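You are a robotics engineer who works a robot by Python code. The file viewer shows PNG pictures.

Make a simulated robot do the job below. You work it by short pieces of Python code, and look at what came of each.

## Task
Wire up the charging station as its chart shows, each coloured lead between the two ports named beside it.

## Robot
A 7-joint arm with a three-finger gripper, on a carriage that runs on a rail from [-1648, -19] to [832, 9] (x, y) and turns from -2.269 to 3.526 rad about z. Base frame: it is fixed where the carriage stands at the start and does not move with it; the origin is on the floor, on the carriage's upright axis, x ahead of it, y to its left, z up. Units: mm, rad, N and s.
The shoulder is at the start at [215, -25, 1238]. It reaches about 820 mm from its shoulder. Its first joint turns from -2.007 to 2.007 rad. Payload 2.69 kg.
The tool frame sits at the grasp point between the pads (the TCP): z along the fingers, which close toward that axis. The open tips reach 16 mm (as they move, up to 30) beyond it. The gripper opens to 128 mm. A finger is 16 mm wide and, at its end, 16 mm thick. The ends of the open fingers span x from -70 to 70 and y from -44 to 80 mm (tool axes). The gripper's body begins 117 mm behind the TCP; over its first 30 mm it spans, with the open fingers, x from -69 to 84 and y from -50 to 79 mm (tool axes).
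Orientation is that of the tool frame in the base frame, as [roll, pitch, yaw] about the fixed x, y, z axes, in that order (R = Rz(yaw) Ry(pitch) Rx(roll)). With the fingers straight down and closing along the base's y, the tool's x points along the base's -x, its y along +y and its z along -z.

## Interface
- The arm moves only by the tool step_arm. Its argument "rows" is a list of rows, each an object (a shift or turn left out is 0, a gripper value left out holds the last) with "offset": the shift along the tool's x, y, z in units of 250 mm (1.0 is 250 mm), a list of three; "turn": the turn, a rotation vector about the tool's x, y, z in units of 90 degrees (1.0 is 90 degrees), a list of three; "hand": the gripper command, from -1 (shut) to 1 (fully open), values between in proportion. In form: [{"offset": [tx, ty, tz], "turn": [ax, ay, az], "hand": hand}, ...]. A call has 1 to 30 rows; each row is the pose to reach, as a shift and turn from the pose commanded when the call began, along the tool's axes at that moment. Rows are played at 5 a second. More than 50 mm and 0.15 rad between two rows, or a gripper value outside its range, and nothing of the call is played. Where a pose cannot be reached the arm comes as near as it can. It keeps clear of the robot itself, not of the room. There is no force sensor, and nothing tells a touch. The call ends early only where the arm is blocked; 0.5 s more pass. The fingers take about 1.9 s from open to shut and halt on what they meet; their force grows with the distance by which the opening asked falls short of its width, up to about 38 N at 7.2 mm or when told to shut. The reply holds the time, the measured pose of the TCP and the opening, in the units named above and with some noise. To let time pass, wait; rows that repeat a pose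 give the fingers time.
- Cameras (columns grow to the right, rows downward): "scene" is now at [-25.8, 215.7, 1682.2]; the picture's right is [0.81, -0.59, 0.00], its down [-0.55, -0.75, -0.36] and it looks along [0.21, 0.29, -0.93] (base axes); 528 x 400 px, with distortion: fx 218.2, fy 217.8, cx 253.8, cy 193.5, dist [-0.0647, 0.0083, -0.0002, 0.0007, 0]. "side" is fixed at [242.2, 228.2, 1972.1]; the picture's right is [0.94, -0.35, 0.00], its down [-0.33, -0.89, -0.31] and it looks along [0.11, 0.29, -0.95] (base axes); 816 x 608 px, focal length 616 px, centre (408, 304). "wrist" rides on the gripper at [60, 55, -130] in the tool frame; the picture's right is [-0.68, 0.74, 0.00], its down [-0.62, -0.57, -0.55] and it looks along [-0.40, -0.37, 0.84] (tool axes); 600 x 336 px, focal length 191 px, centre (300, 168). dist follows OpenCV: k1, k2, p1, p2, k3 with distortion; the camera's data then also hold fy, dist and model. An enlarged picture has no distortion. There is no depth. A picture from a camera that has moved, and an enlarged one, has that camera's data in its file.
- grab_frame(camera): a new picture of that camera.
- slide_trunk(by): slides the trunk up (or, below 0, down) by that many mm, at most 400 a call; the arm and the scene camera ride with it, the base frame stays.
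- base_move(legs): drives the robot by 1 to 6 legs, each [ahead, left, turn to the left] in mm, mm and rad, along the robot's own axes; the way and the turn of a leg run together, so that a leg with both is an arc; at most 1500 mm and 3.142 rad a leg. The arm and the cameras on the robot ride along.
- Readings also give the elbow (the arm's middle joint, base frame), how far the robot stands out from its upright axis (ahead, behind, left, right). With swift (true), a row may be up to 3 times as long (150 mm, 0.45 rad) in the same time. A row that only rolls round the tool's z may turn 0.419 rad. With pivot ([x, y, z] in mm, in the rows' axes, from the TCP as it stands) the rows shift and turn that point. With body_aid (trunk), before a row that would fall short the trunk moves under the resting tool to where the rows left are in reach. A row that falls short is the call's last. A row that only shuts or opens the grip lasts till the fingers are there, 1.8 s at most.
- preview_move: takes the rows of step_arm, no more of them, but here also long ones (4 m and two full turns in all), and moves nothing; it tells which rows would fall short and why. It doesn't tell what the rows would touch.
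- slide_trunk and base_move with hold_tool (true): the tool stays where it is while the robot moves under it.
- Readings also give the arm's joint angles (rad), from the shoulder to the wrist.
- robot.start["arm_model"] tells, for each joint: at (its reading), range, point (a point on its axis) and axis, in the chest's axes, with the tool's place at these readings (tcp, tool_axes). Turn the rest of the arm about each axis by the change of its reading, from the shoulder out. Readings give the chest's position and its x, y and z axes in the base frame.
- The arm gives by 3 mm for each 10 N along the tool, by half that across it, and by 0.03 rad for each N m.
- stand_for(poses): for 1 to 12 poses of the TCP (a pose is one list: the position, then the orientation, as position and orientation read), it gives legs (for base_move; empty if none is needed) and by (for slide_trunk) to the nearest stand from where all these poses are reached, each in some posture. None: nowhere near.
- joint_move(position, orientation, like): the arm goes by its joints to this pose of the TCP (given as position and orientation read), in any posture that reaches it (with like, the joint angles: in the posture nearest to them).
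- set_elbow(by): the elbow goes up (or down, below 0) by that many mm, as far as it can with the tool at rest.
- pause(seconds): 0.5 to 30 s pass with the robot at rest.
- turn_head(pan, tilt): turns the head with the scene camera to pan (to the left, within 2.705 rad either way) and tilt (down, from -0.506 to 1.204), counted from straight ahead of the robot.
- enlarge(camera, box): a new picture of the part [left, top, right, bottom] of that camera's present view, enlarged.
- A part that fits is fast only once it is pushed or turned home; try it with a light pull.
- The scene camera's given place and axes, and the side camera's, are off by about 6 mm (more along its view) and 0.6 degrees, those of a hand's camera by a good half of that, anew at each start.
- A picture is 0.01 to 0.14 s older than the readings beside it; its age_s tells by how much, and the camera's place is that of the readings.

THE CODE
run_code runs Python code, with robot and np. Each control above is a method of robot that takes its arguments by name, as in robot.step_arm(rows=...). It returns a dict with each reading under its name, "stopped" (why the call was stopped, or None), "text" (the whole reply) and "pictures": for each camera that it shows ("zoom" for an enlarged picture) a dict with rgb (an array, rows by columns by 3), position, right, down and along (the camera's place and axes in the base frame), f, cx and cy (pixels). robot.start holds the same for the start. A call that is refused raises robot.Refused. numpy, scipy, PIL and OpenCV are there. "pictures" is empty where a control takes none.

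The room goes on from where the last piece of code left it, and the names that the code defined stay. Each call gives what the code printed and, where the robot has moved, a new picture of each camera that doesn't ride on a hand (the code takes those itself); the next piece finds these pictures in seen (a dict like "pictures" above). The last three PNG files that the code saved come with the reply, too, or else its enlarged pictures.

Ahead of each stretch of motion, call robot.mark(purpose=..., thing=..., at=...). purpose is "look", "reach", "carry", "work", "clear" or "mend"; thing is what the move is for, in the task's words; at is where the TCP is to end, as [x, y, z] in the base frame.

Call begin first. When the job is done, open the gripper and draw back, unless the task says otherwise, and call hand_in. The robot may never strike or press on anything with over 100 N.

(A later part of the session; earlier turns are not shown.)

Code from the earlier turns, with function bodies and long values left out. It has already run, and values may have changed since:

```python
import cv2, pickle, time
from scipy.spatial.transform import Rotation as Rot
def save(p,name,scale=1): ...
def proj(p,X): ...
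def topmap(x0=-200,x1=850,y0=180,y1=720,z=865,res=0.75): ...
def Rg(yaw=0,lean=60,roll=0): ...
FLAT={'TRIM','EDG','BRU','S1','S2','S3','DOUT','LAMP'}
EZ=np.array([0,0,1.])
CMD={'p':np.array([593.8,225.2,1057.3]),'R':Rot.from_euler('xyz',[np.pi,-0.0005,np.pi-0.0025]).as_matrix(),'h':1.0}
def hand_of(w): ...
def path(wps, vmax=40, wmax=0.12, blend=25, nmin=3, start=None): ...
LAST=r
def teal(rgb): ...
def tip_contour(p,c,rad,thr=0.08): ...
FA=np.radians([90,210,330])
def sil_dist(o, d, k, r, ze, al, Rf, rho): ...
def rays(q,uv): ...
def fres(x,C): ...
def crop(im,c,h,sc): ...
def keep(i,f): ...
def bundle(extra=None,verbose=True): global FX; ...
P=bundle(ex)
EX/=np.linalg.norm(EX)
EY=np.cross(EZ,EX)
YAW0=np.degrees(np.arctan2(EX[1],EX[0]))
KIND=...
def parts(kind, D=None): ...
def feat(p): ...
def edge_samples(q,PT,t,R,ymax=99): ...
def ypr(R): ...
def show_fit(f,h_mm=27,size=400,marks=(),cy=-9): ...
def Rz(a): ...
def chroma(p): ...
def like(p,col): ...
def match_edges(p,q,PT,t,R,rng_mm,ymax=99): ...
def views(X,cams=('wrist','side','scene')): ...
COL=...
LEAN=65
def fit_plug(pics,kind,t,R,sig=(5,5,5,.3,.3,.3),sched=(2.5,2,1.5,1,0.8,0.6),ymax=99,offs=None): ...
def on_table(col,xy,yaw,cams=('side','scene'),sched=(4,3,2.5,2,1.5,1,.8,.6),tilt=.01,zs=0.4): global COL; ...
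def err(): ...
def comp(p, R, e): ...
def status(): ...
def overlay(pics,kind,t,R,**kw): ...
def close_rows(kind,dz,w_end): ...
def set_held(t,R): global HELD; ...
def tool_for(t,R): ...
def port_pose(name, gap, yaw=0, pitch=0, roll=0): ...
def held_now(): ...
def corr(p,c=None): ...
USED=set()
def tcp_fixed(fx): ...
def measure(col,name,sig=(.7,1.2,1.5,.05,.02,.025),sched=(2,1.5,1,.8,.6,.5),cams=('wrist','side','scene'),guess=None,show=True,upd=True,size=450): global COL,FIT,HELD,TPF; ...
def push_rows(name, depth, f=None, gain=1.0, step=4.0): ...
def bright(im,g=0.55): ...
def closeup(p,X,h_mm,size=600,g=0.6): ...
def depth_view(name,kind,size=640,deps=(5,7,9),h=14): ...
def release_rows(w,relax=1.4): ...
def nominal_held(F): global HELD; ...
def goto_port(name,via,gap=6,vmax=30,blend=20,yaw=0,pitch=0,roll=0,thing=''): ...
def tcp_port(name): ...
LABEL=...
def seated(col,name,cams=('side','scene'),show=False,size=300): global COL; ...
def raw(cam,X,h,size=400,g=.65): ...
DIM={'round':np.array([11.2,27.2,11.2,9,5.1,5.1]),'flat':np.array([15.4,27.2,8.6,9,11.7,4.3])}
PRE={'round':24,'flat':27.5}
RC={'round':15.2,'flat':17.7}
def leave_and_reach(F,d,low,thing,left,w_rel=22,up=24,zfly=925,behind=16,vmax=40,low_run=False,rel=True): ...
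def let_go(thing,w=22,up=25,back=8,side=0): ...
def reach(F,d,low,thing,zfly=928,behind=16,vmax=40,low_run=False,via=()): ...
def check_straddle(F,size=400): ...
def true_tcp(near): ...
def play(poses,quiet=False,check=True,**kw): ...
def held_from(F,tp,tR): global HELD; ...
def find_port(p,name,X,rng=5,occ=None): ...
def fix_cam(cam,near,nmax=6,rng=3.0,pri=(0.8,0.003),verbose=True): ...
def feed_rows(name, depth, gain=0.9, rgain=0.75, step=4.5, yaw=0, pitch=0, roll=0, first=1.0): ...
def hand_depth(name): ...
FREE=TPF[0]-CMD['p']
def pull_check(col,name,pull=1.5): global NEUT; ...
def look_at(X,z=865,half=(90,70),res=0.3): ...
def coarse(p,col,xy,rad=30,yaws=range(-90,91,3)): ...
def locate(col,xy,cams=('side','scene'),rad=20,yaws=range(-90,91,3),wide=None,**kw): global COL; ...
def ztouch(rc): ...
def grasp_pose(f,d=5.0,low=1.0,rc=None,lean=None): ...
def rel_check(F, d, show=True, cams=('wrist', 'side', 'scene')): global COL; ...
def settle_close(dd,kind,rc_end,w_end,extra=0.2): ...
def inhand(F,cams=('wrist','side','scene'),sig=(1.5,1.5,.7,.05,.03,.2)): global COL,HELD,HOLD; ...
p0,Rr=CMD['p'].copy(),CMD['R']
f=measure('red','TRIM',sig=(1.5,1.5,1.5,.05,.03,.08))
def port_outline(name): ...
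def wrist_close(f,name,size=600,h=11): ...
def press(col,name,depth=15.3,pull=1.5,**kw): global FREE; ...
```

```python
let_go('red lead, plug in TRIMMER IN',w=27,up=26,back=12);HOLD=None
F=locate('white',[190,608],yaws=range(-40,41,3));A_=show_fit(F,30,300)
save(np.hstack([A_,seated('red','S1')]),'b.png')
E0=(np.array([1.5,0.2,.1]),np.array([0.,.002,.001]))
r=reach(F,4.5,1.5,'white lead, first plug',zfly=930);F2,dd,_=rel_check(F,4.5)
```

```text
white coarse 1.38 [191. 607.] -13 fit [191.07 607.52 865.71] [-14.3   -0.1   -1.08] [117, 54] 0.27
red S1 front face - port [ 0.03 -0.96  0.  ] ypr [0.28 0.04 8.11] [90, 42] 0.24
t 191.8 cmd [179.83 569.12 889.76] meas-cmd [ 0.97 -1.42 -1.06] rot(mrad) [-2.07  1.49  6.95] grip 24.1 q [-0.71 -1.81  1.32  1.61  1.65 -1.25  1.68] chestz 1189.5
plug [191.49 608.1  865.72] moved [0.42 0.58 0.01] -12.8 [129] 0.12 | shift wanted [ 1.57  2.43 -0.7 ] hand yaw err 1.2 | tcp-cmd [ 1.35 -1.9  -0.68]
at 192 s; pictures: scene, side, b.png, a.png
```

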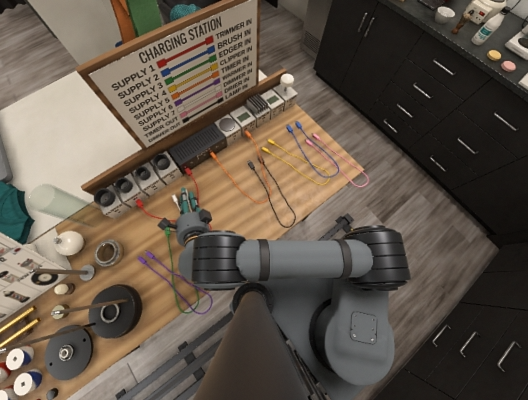

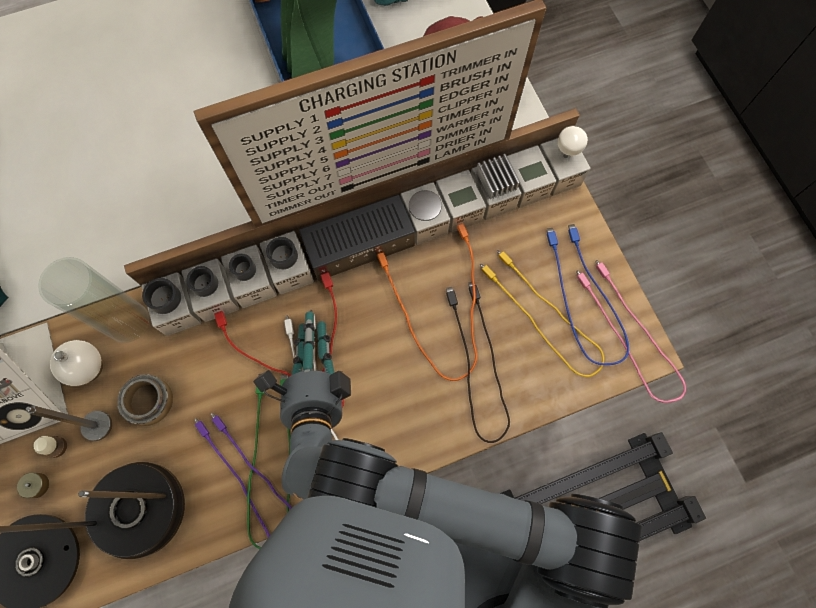

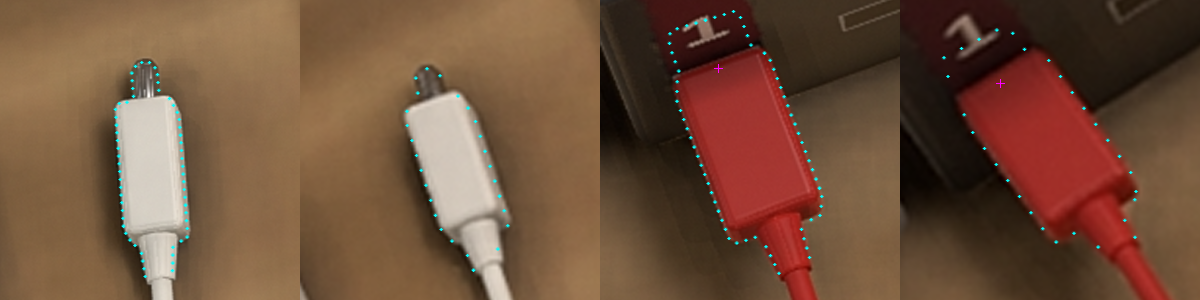

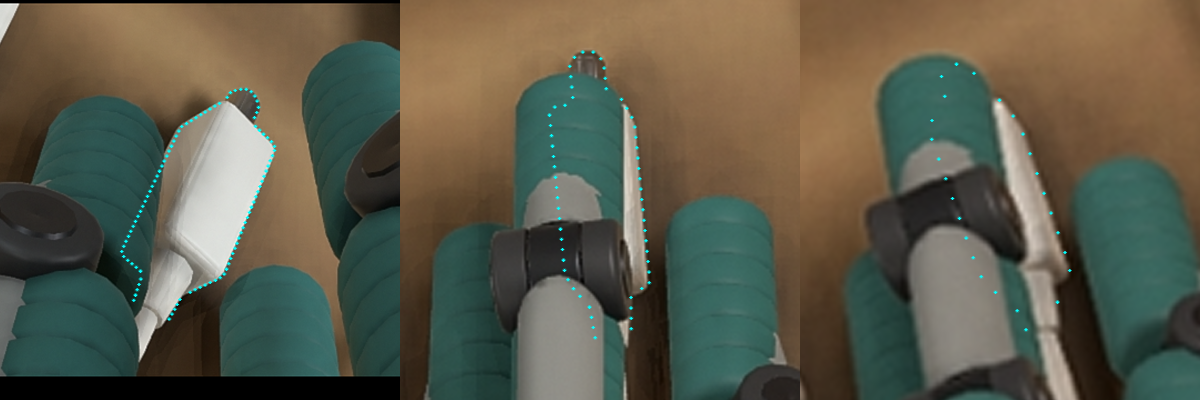

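```python
def grab(F2,dd,w_end=None):
    global HELD,HOLD
    k=F2['kind'];psi=F2.get('psi',0);p,R=CMD['p'],CMD['R'];rc_end=18.6 if psi else RC[k];dd=dd+[0,0,0.4 if k=='round' else 0]
    rise=0.453*(LAST['grip_width']/2+8-rc_end)+0.1;w_end=w_end or 2*(rc_end-8)-7
    rows=[(p+dd*[1,1,0.3],R,CMD['h'])] if np.linalg.norm(dd[:2])>1.2 else []
    play(rows+[(p+dd-[0,0,rise*0.4],R,CMD['h']),(p+dd-[0,0,rise],R,hand_of(w_end))])
    tp,tR=RC_T[0]+dd-[0,0,rise-0.4],RC_T[1];t=tR.T@(F2['t']-tp)
    if not psi: t[0]=-0.3;HELD=(t,Rg(0,LEAN).T)
    else: HELD=(t,tR.T@F2['R'])
    HOLD=k;print('held',t)
RC_T=_;grab(F2,dd)
E0=(np.array([1.5,0.,0.]),np.array([0.,.002,.001]))
p0,Rr=CMD['p'].copy(),CMD['R']
r=goto_port('S7',lambda a,b:[(p0+[4,-4,44],Rr),(a+[-30,-34,26],b),(a-EY*14+[0,0,4],b)],thing='white lead, plug to SUPPLY 7',blend=18,vmax=34,gap=6.5)
f=measure('white','S7')
```

```text
t 192.7 cmd [181.4  571.55 887.16] meas-cmd [ 1.8   0.25 -0.36] rot(mrad) [-4.    1.98  4.95] grip 15.2 q [-0.71 -1.8   1.32  1.6   1.64 -1.24  1.68] chestz 1189.5
held [-0.3  -2.39 44.68]
t 195.6 cmd [406.91 614.15 906.94] meas-cmd [ 0.69  1.45 -0.84] rot(mrad) [-1.88  3.99 -1.91] grip 14.3 q [-0.16 -1.56  1.24  1.82  0.48 -1.24  1.9 ] chestz 1191.6
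wrist fix [-0.03 -0.18 -0.39 -0.36  2.14  0.45] [('S7', 0.87), ('S6', 0.88), ('S4', 0.86), ('S3', 0.85), ('DIN', 0.98), ('DOUT', 0.98)] res 0.05
tip-port (x,y,z) [-0.05 -8.69  0.68] ypr [-2.14 -1.66  0.93] [67, 22, 5] 0.05 | in hand [-0.61 -1.87 42.32] [-1.87 -1.6   0.87] | tcp-cmd [ 0.65 -0.24 -0.49]
at 202 s; pictures: scene, side, a.png
```

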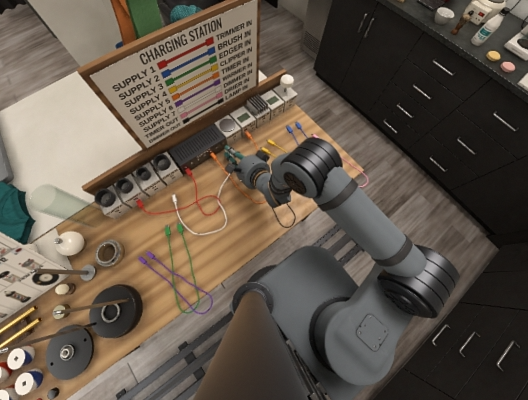

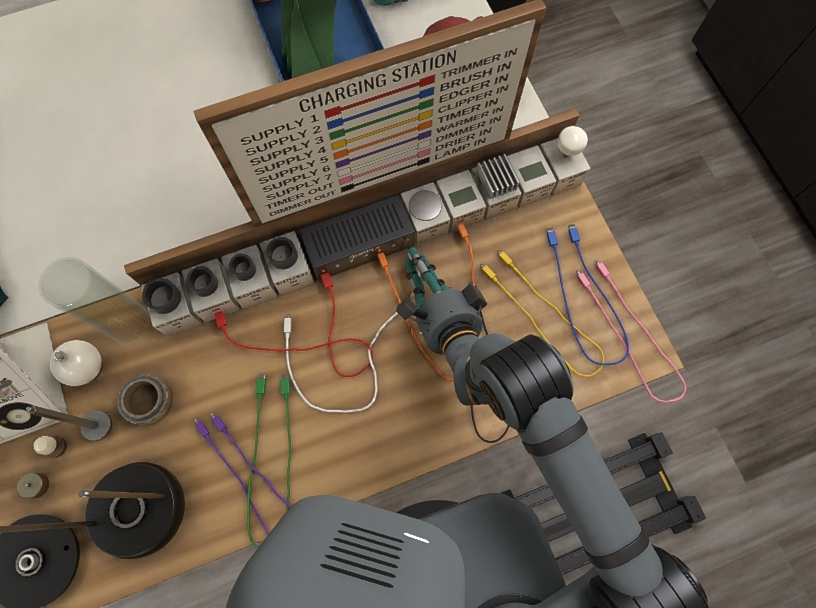

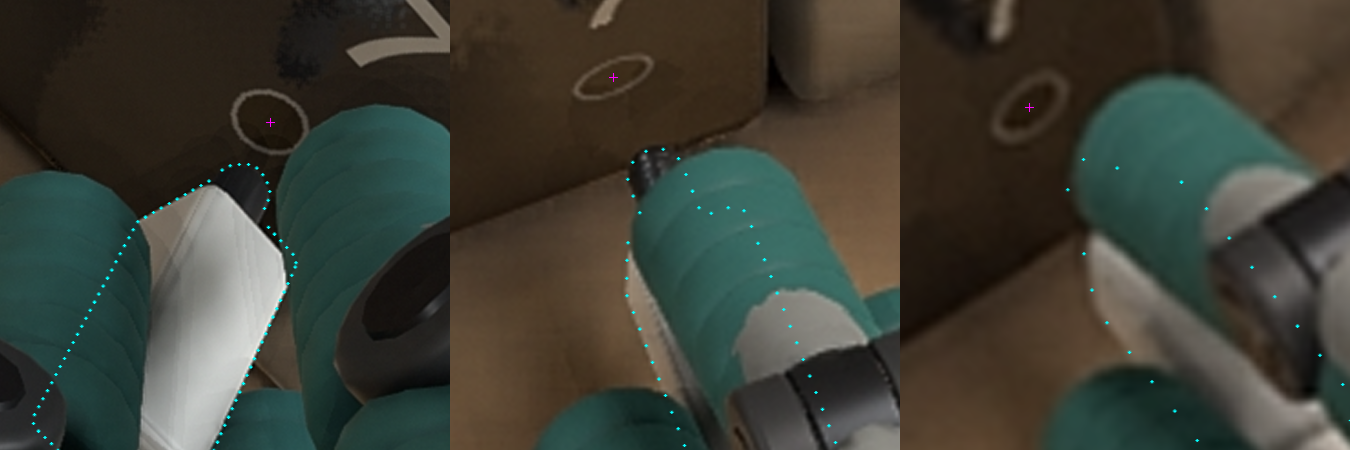

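```python
press('white','S7',gain=0.8,rgain=0.6)
```

```text
t 203.6 cmd [407.79 637.8  905.59] meas-cmd [ 1.31 -7.4   0.61] rot(mrad) [-12.18   4.8   -0.41] grip 14.3 q [-0.19 -1.49  1.26  1.76  0.41 -1.19  1.89] chestz 1192.1
   tip by hand pose [ 0.06  8.44 -0.44] give [-0.33  6.66  0.09]
tcp-port [  0.21 -38.12  19.19] tcp-cmd [ 0.98 -6.78 -0.52]
tcp-port [  0.81 -37.62  18.91] tcp-cmd [ 1.5   1.88 -0.8 ]
   tip by hand pose [ 0.08  8.54 -0.39] give [-0.42 -1.47  0.36]
hand followed the pull by -0.10 of 1.5
at 216 s; pictures: scene, side, a.png
```

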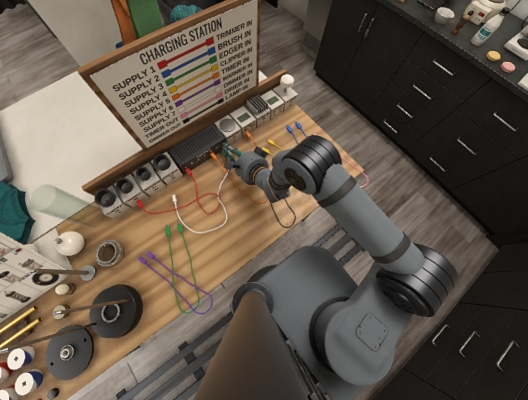

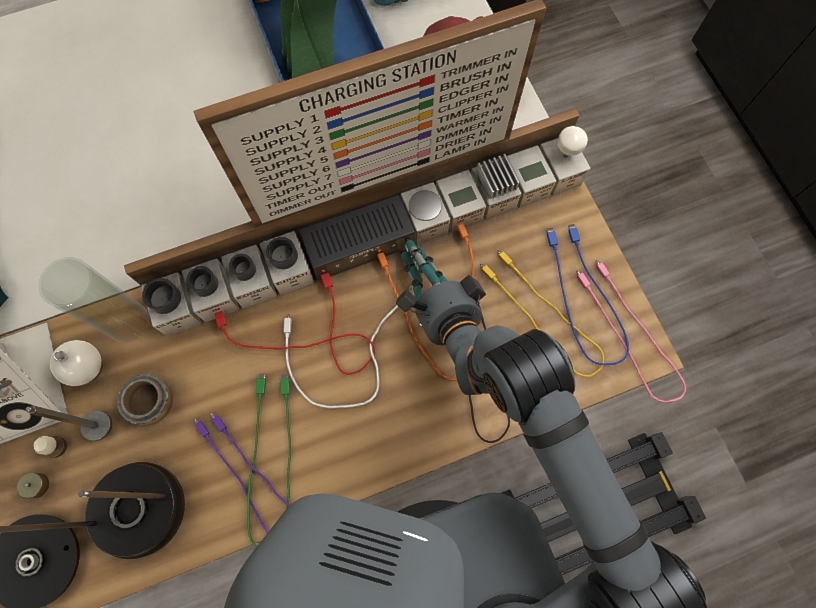

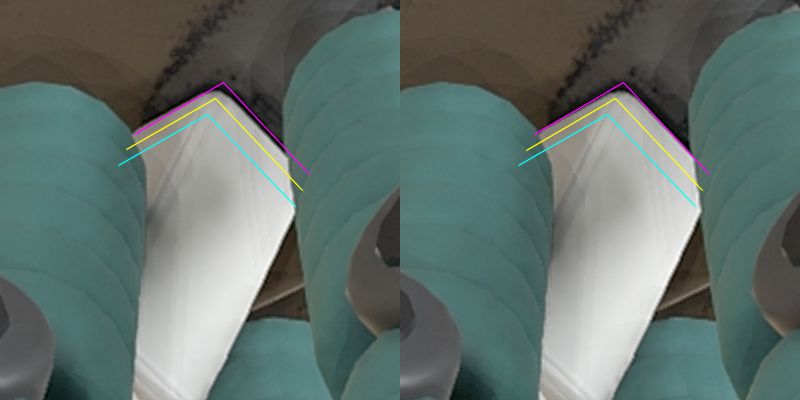

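```python
def reach(F,d,low,thing,zfly=928,behind=16,vmax=40,low_run=False,via=()):
    k=F['kind'];gp,gR=grasp_pose(F,d,low,rc=PRE[k]/2+8);a,b=comp(gp,gR,E0);back=-F['R'][:,1]*[1,1,0];h=hand_of(PRE[k]);q=a+back*behind
    w=list(via)+[(np.r_[(q+back*10)[:2],zfly-(0 if low_run else 8)],b,h)]
    w+=[(q+[0,0,2],b,h),(a,b,h)] if low_run else [(a+back*4+[0,0,12],b,h),(a,b,h)]
    robot.mark(purpose='reach',thing=thing,at=gp.tolist())
    pp=path(w,vmax=vmax,blend=12);pp.insert(-1,(a+(pp[-2][0]-a)*0.2,b,h))
    return play(pp)
let_go('white lead, plug in SUPPLY 7',w=20,up=26,back=12);HOLD=None
F=locate('blue',[681,600],yaws=range(-40,41,3));F['psi']=23
E0=(np.array([0.5,0.2,-.3]),np.array([0.,.002,.001]))
r=reach(F,3.3,1.7,'blue lead, first plug',zfly=932,behind=8);F2,dd,RC_T=rel_check(F,3.3)
```

```text
blue coarse 1.31 [682.5 600.5] -13 fit [681.67 600.18 864.48] [-11.27  -0.48   0.13] [125, 51] 0.21
t 220.0 cmd [681.08 557.34 891.49] meas-cmd [-0.08 -0.04 -0.99] rot(mrad) [0.29 6.15 1.78] grip 28.5 q [-0.05 -0.78  1.38  1.39 -0.84 -1.11  2.25] chestz 1193.1
plug [681.61 600.45 864.49] moved [-0.06  0.27  0.  ] -10.4 [161] 0.08 | shift wanted [ 0.55  1.14 -0.72] hand yaw err 0.8 | tcp-cmd [ 0.54 -0.67 -1.39]
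at 220 s; pictures: scene, side, a.png
```

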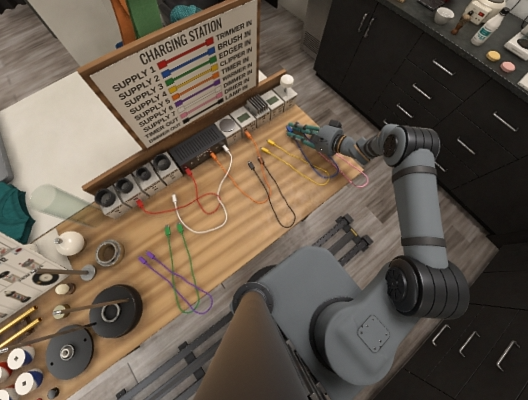

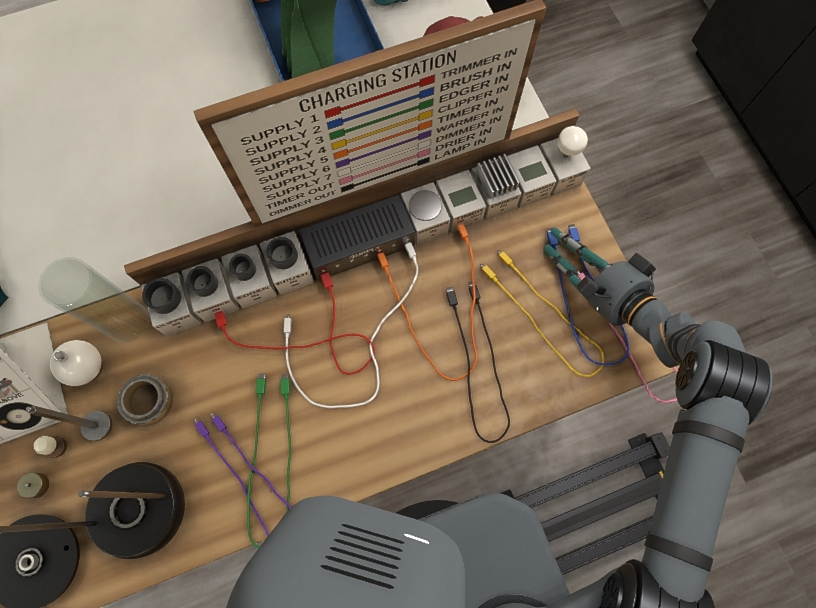

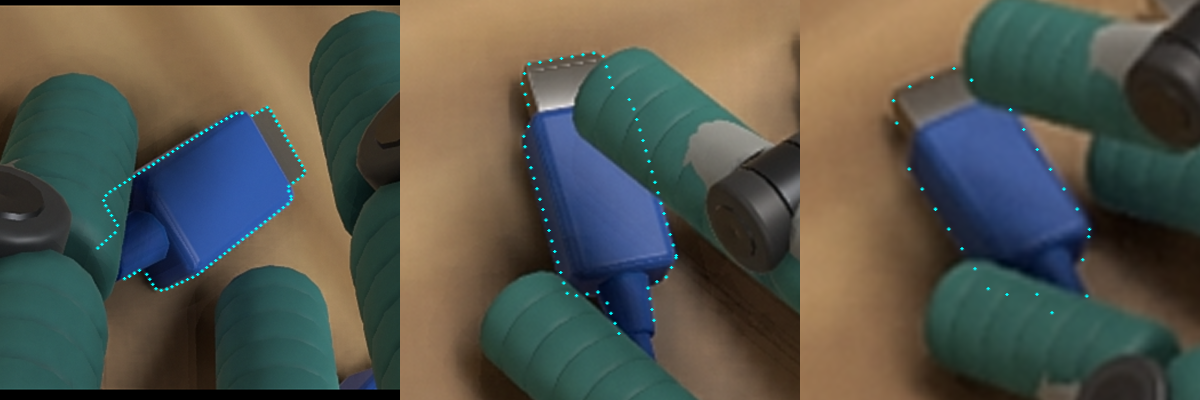

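```python
grab(F2,dd+CMD['R']@[0.35,0,0],w_end=13)
assert 18.5<LAST['grip_width']<23
HELD=(np.array([-7.2,-2.3,51.0]),Rg(0,LEAN).T@Rz(-15))
E0=(np.array([1.4,0.3,0.]),np.array([0.,.002,.001]))
p0,Rr=CMD['p'].copy(),CMD['R']
r=goto_port('S2',lambda a,b:[(p0+[-8,4,52],Rr),(a+[40,-30,34],b),(a-EY*14+[3,0,5],b)],thing='blue lead, plug to SUPPLY 2',blend=20,vmax=42,gap=8)
f=measure('blue','S2',sig=(2,2,2,.05,.03,.12),sched=(3.5,3,2,1.5,1,.8,.6,.5))
def finger_report(f):
    tp,tR=TPF;rc=LAST['grip_width']/2+8
    for k,nm in((2,'left'),(1,'right'),(0,'upper')): print('  ',nm,'finger end from rear face centre',f['R'].T@(tp+tR@[rc*np.cos(FA[k]),rc*np.sin(FA[k]),29.3]-f['t'])+[0,27.2,0])
finger_report(f);save(wrist_close(f,'S2',450),'b.png')
```

```text
t 220.7 cmd [681.29 558.41 889.02] meas-cmd [ 1.31 -0.41 -1.12] rot(mrad) [ 4.04  2.84 -0.22] grip 21.5 q [-0.05 -0.78  1.39  1.38 -0.84 -1.11  2.25] chestz 1193.1
held [-8.56 -3.76 47.86]
t 224.3 cmd [272.24 605.01 909.52] meas-cmd [ 0.06 -0.31 -0.92] rot(mrad) [-4.54  3.85  3.29] grip 19.9 q [-0.25 -1.67  1.23  1.82  0.4  -1.21  1.9 ] chestz 1193.0
wrist fix [ 0.78  0.31  0.1   0.19 -0.11 -1.03] [('BRU', 0.98)] res 0.01
tip-port (x,y,z) [ -1.76 -10.14   3.17] ypr [2.15 2.85 2.41] [86, 45, 8] 0.12 | in hand [-5.95  0.02 49.42] [-12.98   3.     2.49] | tcp-cmd [ 1.16 -1.    0.07]
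   left finger end from rear face centre [-16.05   0.95   1.03]
   right finger end from rear face centre [14.23  7.92  1.98]
   upper finger end from rear face centre [-4.5  16.79 25.16]
at 230 s; pictures: scene, side, a.png, b.png
```

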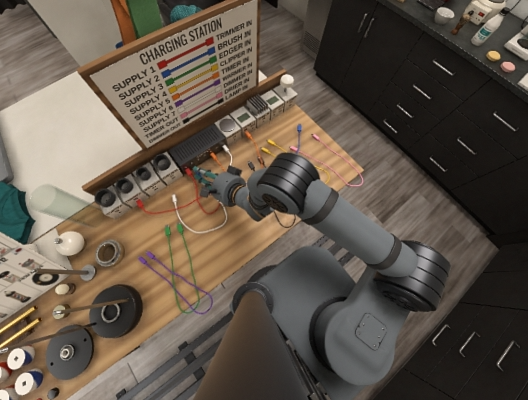

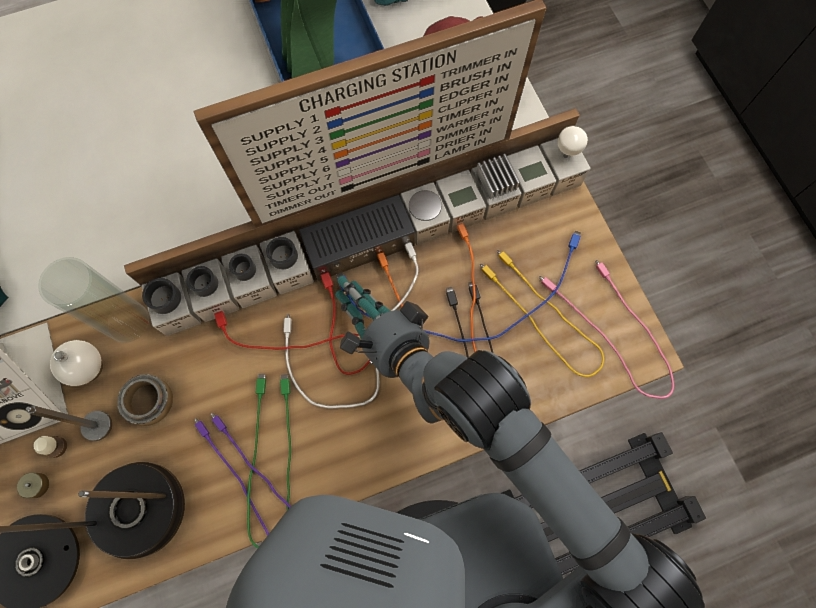

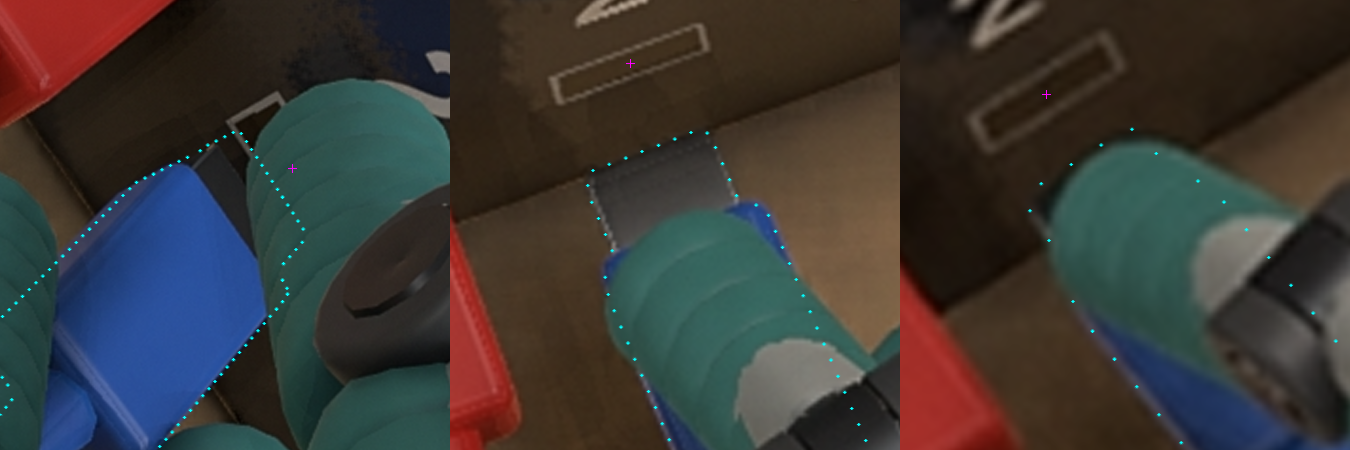

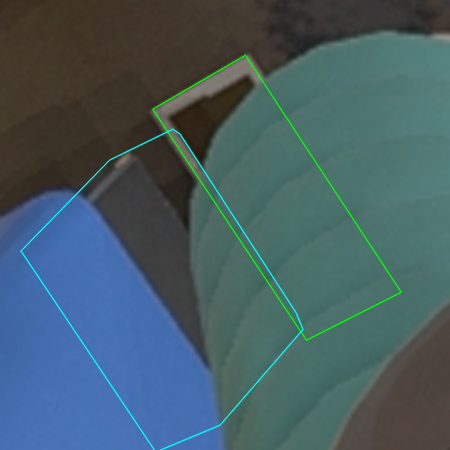

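```python
def refit(f,name,starts=(0,-4,-8),sig=(1.5,1.5,1.5,.07,.03,.06)):
    global HELD,FIT
    vv=f['pics']
    for p in vv:
        if not p.get('rim'):
            q=corr(p);px=q['f']/((P[name]-q['position'])@q['along']);cv2.polylines(p['fmask'],[(proj(q,port_outline(name)*.95+P[name]*.05)*4).astype(np.int32)],True,1,int(1.2*px+3),8,2);p['rim']=1
    best=None
    for a in starts:
        R=f['R']@Rot.from_euler('x',a,degrees=True).as_matrix();t=f['t']+f['R']@[0,-22,0]+R@[0,22,0]
        g=fit_plug(vv,f['kind'],t,R,sig=sig,sched=(2,1.5,1,.8,.6,.5));d=g['t']+g['R']@[0,9,0]-P[name];sc=sum(g['n'])/(1+g['err']*3)
        print(a,'tip-port',np.array([d@EX,d@EY,d[2]]),'ypr',ypr(Rz(-YAW0)@g['R']),g['n'],round(g['err'],3))
        if best is None or sc>best[0]: best=(sc,g)
    FIT=g=best[1];tp,tR=TPF;HELD=(tR.T@(g['t']-tp),tR.T@g['R']);print('in hand',HELD[0],ypr(Rg(0,LEAN)@HELD[1]));return g
f=refit(f,'S2');finger_report(f);save(np.hstack([show_fit(f,20,400,marks=[P['S2']],cy=2)[:,:800],wrist_close(f,'S2',400)]),'a.png')
```

```text
0 tip-port [ -1.8  -10.39   3.77] ypr [2.06 3.71 4.16] [82, 48, 9] 0.109
-4 tip-port [-1.7  -8.88 -0.51] ypr [ 2.57 -1.77  4.12] [89, 46, 8] 0.127
-8 tip-port [-1.75 -8.91 -0.55] ypr [ 2.52 -3.52  3.36] [89, 46, 7] 0.136
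in hand [-5.83  0.35 49.03] [-13.08   3.86   4.24]
   left finger end from rear face centre [-15.96   1.16   0.47]
   right finger end from rear face centre [14.27  8.18  2.23]
   upper finger end from rear face centre [-5.16 17.37 24.7 ]
at 230 s; pictures: a.png
```

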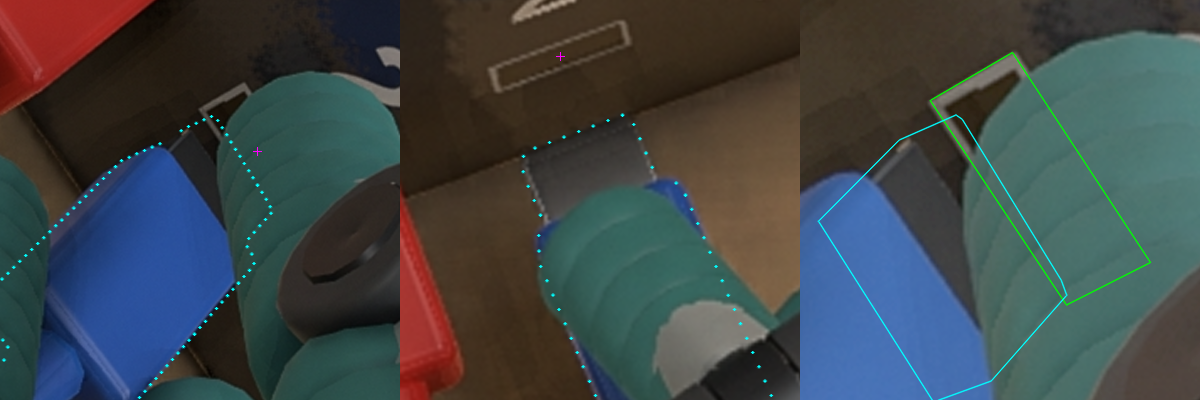

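```python
def edge_samples(q,PT,t,R,ymax=99):
    hulls=[];out=[]
    for V in PT:
        uv=proj(q,V@R.T+t).astype(np.float32);idx=cv2.convexHull(uv,returnPoints=False)[:,0];hulls.append((uv,idx))
    behind=(R.T@(q['position']-t))[1]<0
    for k,(uv,idx) in enumerate(hulls):
        c=uv[idx].mean(0);nx=np.roll(idx,-1);ln=np.linalg.norm(uv[nx]-uv[idx],axis=1);cs=np.r_[0,np.cumsum(ln)]
        others=[h[0][h[1]] for m,h in enumerate(hulls) if m!=k and not(k==0 and m==1 and behind and COL!='black')]
        for s in np.arange(1,cs[-1],2.5):
            j=min(np.searchsorted(cs,s)-1,len(idx)-1);a,b=idx[j],nx[j];f=(s-cs[j])/max(ln[j],1e-6);u=uv[a]+(uv[b]-uv[a])*f
            n=np.array([uv[b,1]-uv[a,1],uv[a,0]-uv[b,0]])/max(ln[j],1e-6);n*=np.sign(n@(u-c))
            if any(cv2.pointPolygonTest(h,(float(u[0]),float(u[1])),True)>-2 for h in others): continue
            X=PT[k][a]*(1-f)+PT[k][b]*f
            if X[1]>ymax or (k==2 and X[1]<PT[2][:,1].min()+0.5): continue
            out.append((k,a,b,f,u[0],u[1],n[0],n[1]))
    return np.array(out)
f=refit(f,'S2',starts=(-4,-7,-10));finger_report(f);save(np.hstack([show_fit(f,24,400,marks=[P['S2']],cy=-6)[:,:800],wrist_close(f,'S2',400)]),'a.png')
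```

```text
-4 tip-port [-1.72 -9.38  0.93] ypr [2.5  0.06 4.41] [116, 46, 7] 0.139
-7 tip-port [-1.72 -9.05 -0.2 ] ypr [ 2.47 -3.46  3.7 ] [117, 49, 8] 0.148
-10 tip-port [-1.73 -8.94 -0.5 ] ypr [ 2.49 -4.52  3.52] [112, 47, 7] 0.139
in hand [-6.31 -1.68 51.37] [-12.65  -3.31   3.78]
   left finger end from rear face centre [-16.31  -0.23   0.06]
   right finger end from rear face centre [13.93  6.57  2.46]
   upper finger end from rear face centre [-5.33 12.85 26.04]
at 230 s; pictures: a.png
```

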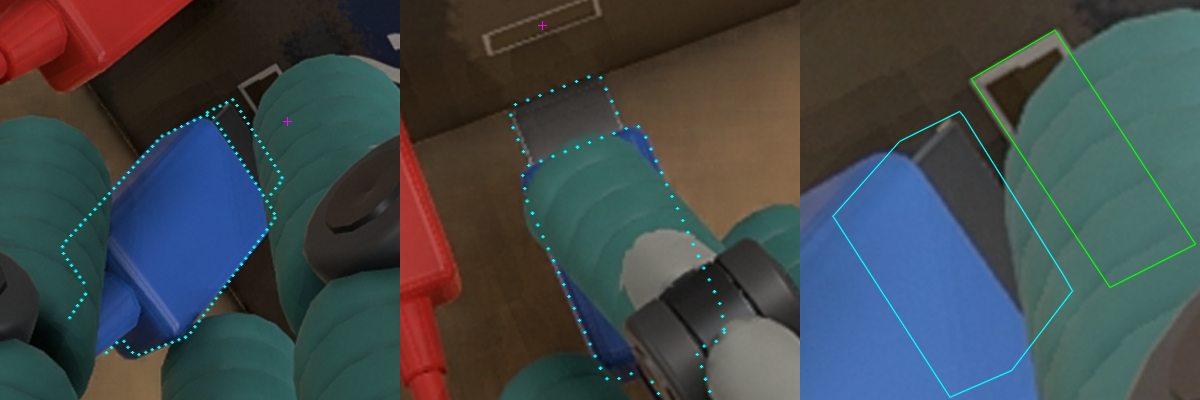

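```python
g=f
for i in range(4):
    g=fit_plug(g['pics'],'flat',g['t'],g['R'],sig=(3,3,3,.1,.02,.06),sched=(1.5,1.2,1));d=g['t']+g['R']@[0,9,0]-P['S2'];print(np.array([d@EX,d@EY,d[2]]),ypr(Rz(-YAW0)@g['R']),g['n'],round(g['err'],3))
def show_pts(g,i,X,h,size=600):
    p=g['pics'][i];q=g['Q'][i];c=proj(q,X);px=g['M'][i][2];sc=size/2/(h*px);im=bright(cv2.resize(crop(p['rgb'],c,h*px,sc),(size,size)),.7);m=lambda u:tuple(np.round(((u-c)*sc+size/2-.5)*4).astype(int))
    for u in edge_samples(q,g['PT'],g['t'],g['R'])[:,4:6]: cv2.circle(im,m(u),4,(0,255,255),-1,cv2.LINE_AA,2)
    for u in g['M'][i][1]: cv2.circle(im,m(u),6,(255,255,0),-1,cv2.LINE_AA,2)
    return im
save(np.hstack([show_pts(g,0,g['t']+g['R']@[0,-8,0],20,650),show_pts(g,1,g['t']+g['R']@[0,-2,0],20,650)]),'a.png')
```

```text
[-1.72 -9.04 -0.17] [ 2.49 -3.02  3.77] [122, 49, 8] 0.165
[-1.73 -9.05 -0.15] [ 2.5  -2.94  3.84] [122, 49, 8] 0.171
[-1.73 -9.06 -0.15] [ 2.5  -2.97  3.89] [122, 49, 8] 0.177
[-1.72 -9.05 -0.17] [ 2.48 -2.99  3.92] [122, 48, 8] 0.175
at 230 s; pictures: a.png
```

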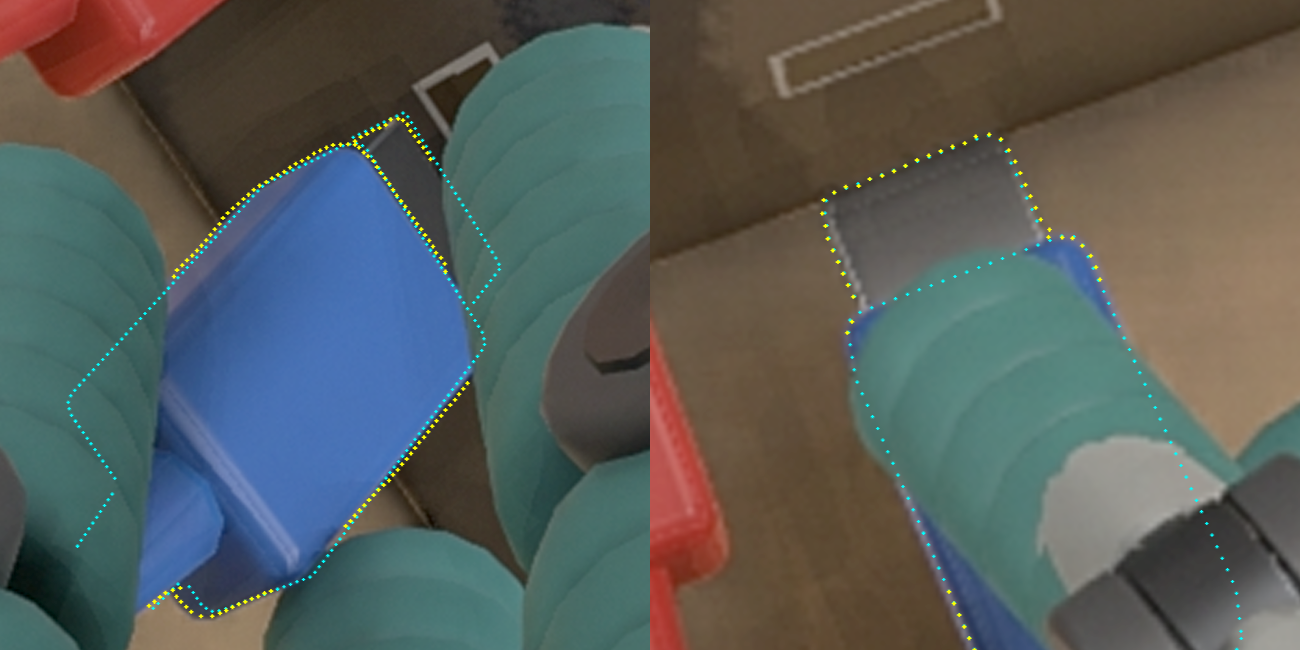

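```python
def press2(col,name,depth=15.3,first=6.0,**kw):
    global FREE
    FREE=TPF[0]-CMD['p'];pp=feed_rows(name,first,**kw)
    robot.mark(purpose='work',thing='%s lead, press plug home in %s'%(col,LABEL[name]),at=(pp[-1][0]+FREE+EY*(8.7-first)).tolist())
    play(pp);USED.add(name);dep,give,_=hand_depth(name)
    if dep<1.5: save(np.hstack(depth_view(name,KIND[col],500,deps=(0,3,6),h=16)),'a.png');print('NOT ENTERED');return False
    p0=CMD['p'].copy();L=depth-first;play([(p0+EY*s,CMD['R'],CMD['h']) for s in (L/2,L)]);return pull_check(col,name)
g['t']=g['t']+[0,0.1,-0.3];FIT=g;HELD=(TPF[1].T@(g['t']-TPF[0]),TPF[1].T@g['R'])
press2('blue','S2',gain=1.0,rgain=0.65)
```

```text
t 231.1 cmd [271.31 619.   908.27] meas-cmd [ 1.79 -4.6  -1.77] rot(mrad) [-11.1    5.33   8.47] grip 19.2 q [-0.27 -1.66  1.25  1.77  0.47 -1.21  1.84] chestz 1193.3
   tip by hand pose [ 0.14  3.72 -1.67] give [-0.43  2.07  1.2 ]
t 234.1 cmd [271.22 628.3  908.27] meas-cmd [ 1.48 -7.4  -1.57] rot(mrad) [-19.82   3.13   8.03] grip 19.2 q [-0.29 -1.64  1.25  1.76  0.46 -1.18  1.82] chestz 1192.8
   tip by hand pose [ 0.05  9.69 -1.9 ] give [-0.29  5.2   0.94]
tcp-port [  3.95 -45.77  21.53] tcp-cmd [ 1.46 -6.2  -0.86]
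tcp-port [  3.81 -45.49  21.11] tcp-cmd [ 1.24  0.79 -1.28]
   tip by hand pose [ 0.   10.14 -1.65] give [-0.1  -1.73  1.21]
hand followed the pull by -0.45 of 1.5
at 244 s; pictures: scene, side, a.png
```

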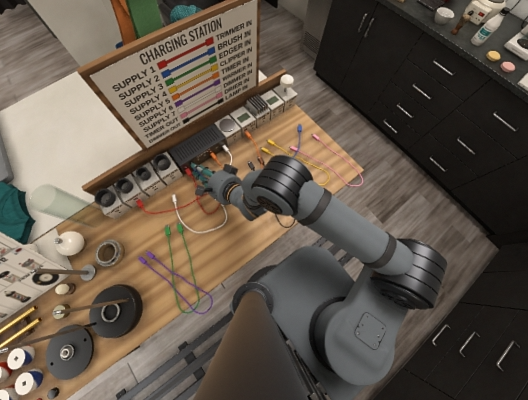

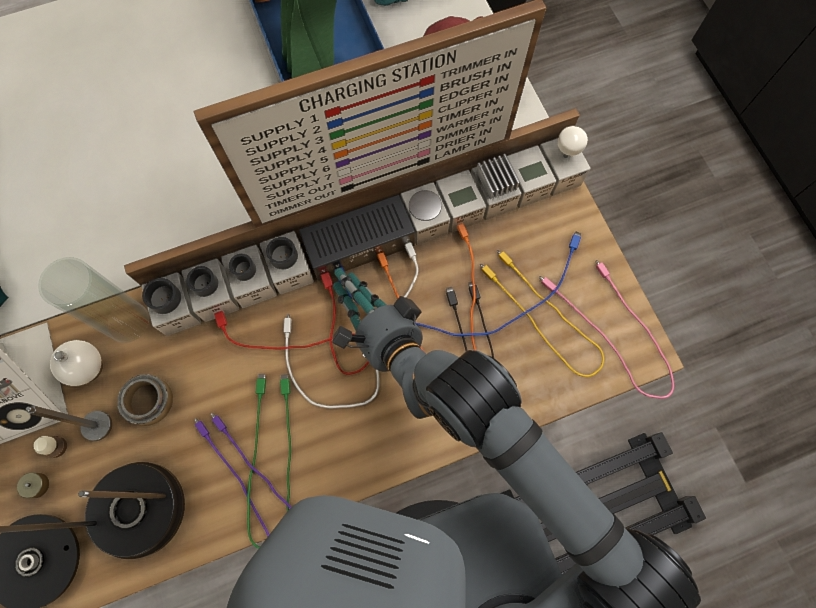

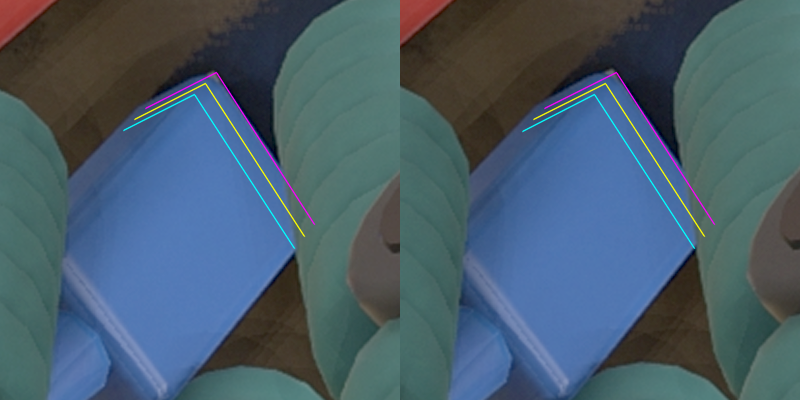

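```python
NEUT=NEUT-EY*1.2
let_go('blue lead, plug in SUPPLY 2',w=23.5,up=26,back=16,side=3);HOLD=None
save(topmap(z=863,y0=250),'a.png')
F=locate('blue',[725,585],rad=25,yaws=range(-70,41,3));save(np.hstack([show_fit(F,30,300),raw('wrist',P['S2']+[-14,-15,0],32,300)]),'b.png')
```

```text
blue coarse 1.31 [727.  575.5] -43 fit [726.5  574.89 864.39] [-42.79  -0.42  -0.22] [138, 57] 0.16
at 246 s; pictures: scene, side, a.png, b.png
```

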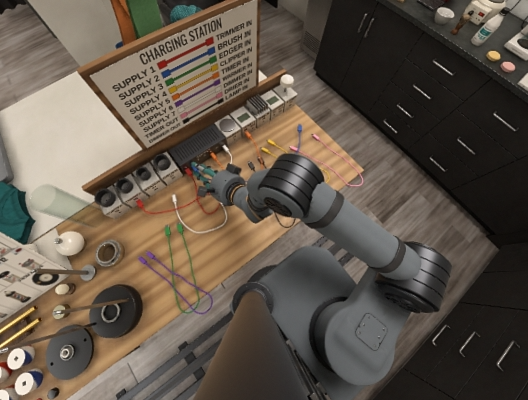

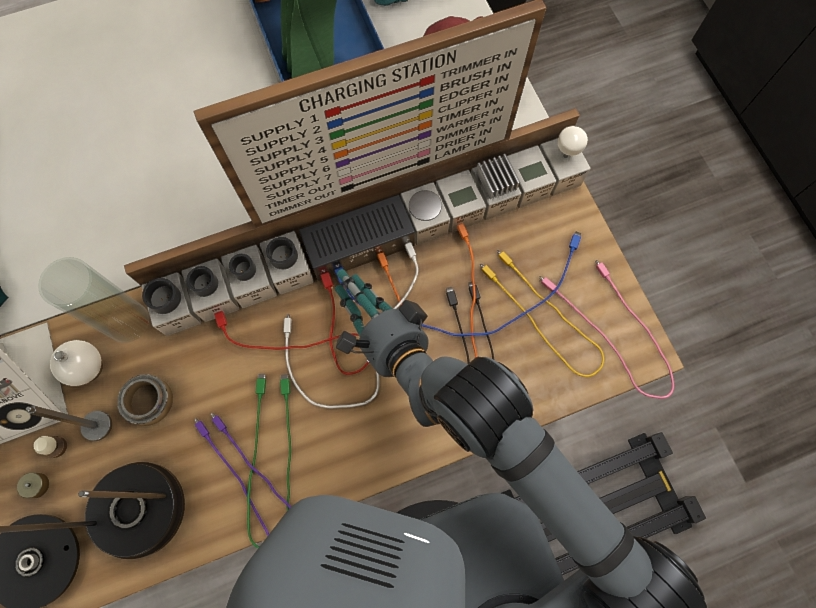

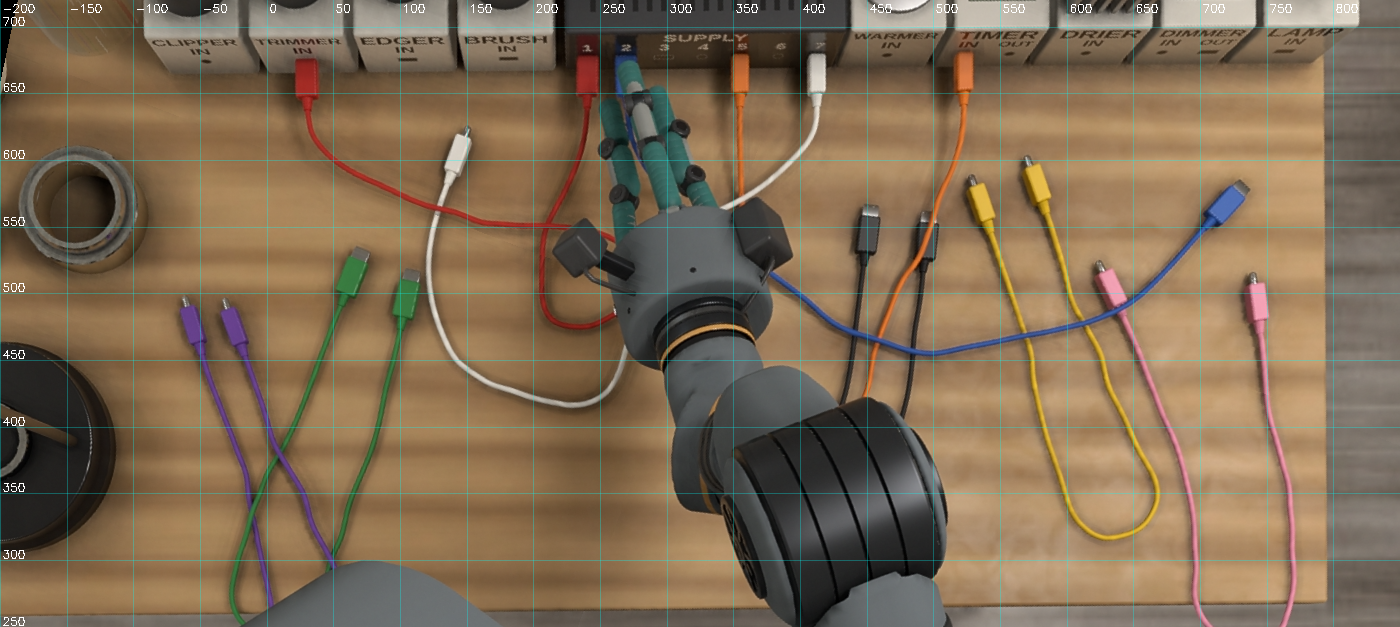

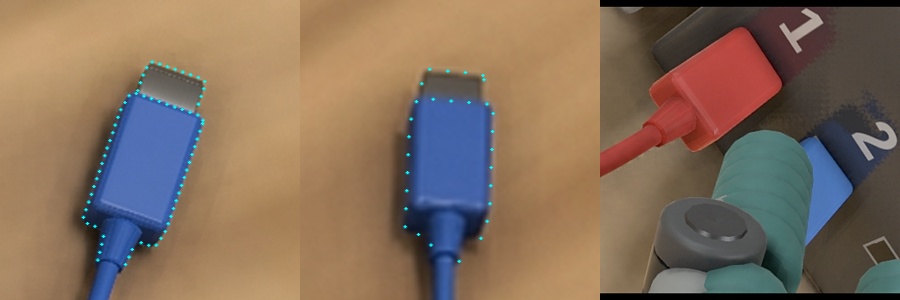

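```python
DIM['flat']=np.array([15.7,27.5,8.8,8.7,11.7,4.3]);PRE['flat']=27.5
E0=(np.array([0.6,-0.3,-1.0]),np.array([0.,.004,.001]))
r=reach(F,2.5,1.4,'blue lead, second plug',zfly=932,behind=8,vmax=45);F2,dd,RC_T=rel_check(F,2.5)
```

```text
t 249.1 cmd [697.92 544.96 891.55] meas-cmd [-0.92 -0.96 -2.85] rot(mrad) [-0.7   6.01  2.24] grip 27.4 q [-0.02 -1.36  1.3   1.68  0.93 -1.17  1.79] chestz 1190.3
plug [727.48 575.32 864.38] moved [ 0.98  0.43 -0.01] -42.6 [148] 0.09 | shift wanted [ 1.81  1.41 -0.82] hand yaw err 0.1 | tcp-cmd [-0.13 -1.37 -1.6 ]
at 249 s; pictures: scene, side, a.png
```

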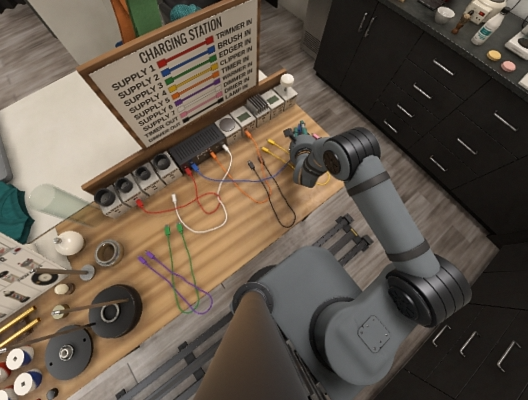

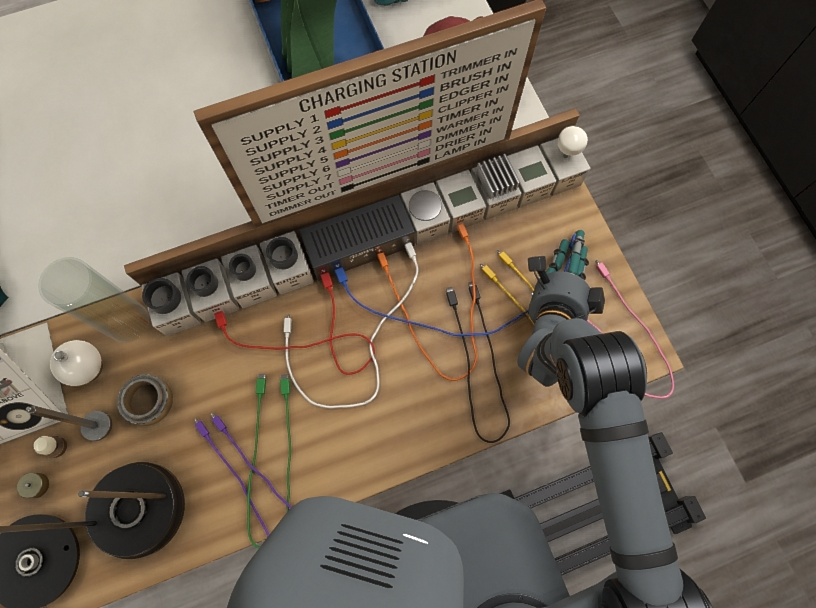

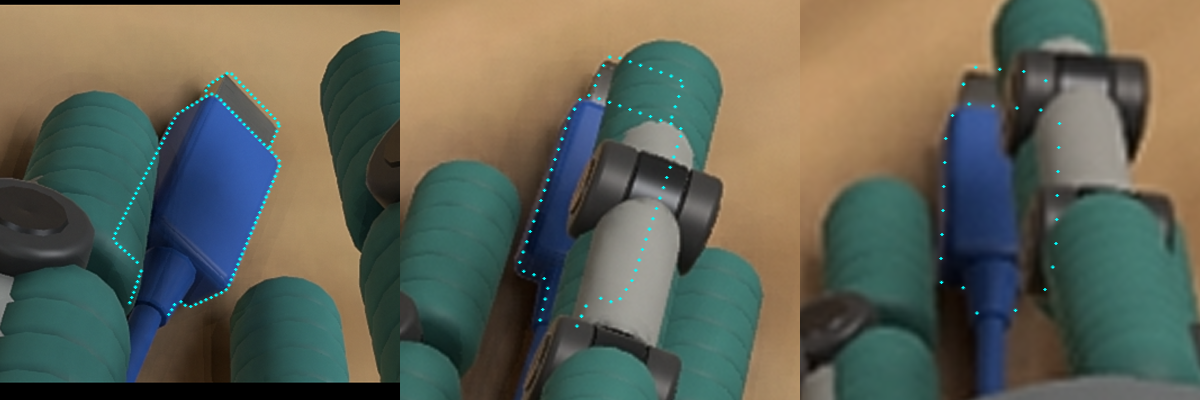

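```python
F['col']='blue';grab(F,np.array([1.0,0.8,-0.6]))
assert 17.5<LAST['grip_width']<21.5
E0=(np.array([1.5,0.,0.]),np.array([0.,.002,.001]))
p0,Rr=CMD['p'].copy(),CMD['R']
r=goto_port('BRU',lambda a,b:[(p0+[-10,-8,55],Rr),(np.array([520,512,950.]),Rg(-10,LEAN)),(np.array([300,530,948.]),Rg(5,LEAN)),(a+[10,-45,30],b),(a-EY*14+[0,0,4],b)],thing='blue lead, plug to BRUSH IN',blend=25,vmax=44,gap=7)
def measure2(col,name,**kw):
    f=measure(col,name,show=False,sched=(3,2,1.5,1),sig=kw.get('sig',(.7,1.5,1.5,.06,.02,.03)));f=refit(f,name,starts=(0,-3),sig=(1,1.5,1.5,.06,.02,.03))
    save(np.hstack([show_fit(f,20,400,marks=[P[name]],cy=0)[:,:800],wrist_close(f,name,400)]),'a.png');return f
f=measure2('blue','BRU')
```

```text
t 250.0 cmd [698.92 545.76 889.04] meas-cmd [ 0.98 -1.46 -2.64] rot(mrad) [-1.43  6.68  3.24] grip 19.8 q [-0.03 -1.35  1.31  1.67  0.92 -1.17  1.79] chestz 1190.3
held [-0.3  -3.75 47.27]
t 254.8 cmd [181.07 609.75 909.17] meas-cmd [4.03 0.45 0.33] rot(mrad) [-4.91  5.95  2.1 ] grip 19.1 q [-0.47 -1.84  1.28  1.6   1.13 -1.1   1.65] chestz 1193.7
wrist fix [-0.16  0.33 -0.15 -0.02  0.54 -0.37] [('BRU', 0.92), ('EDG', 0.98)] res 0.02
tip-port (x,y,z) [ 3.99 -7.09 -0.43] ypr [-1.91 -3.55 -0.29] [132, 34, 1] 0.05 | in hand [-1.14 -3.23 46.46] [-1.9  -3.34 -0.42] | tcp-cmd [ 4.38  0.55 -0.53]
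0 tip-port [ 4.09 -7.15 -0.43] ypr [-2.35 -3.85 -0.85] [130, 35, 1] 0.044
-3 tip-port [ 4.1  -7.13 -0.47] ypr [-2.36 -3.95 -0.9 ] [129, 35, 1] 0.043
in hand [-1.18 -3.21 46.4 ] [-2.33 -3.63 -0.97]
at 260 s; pictures: scene, side, a.png
```

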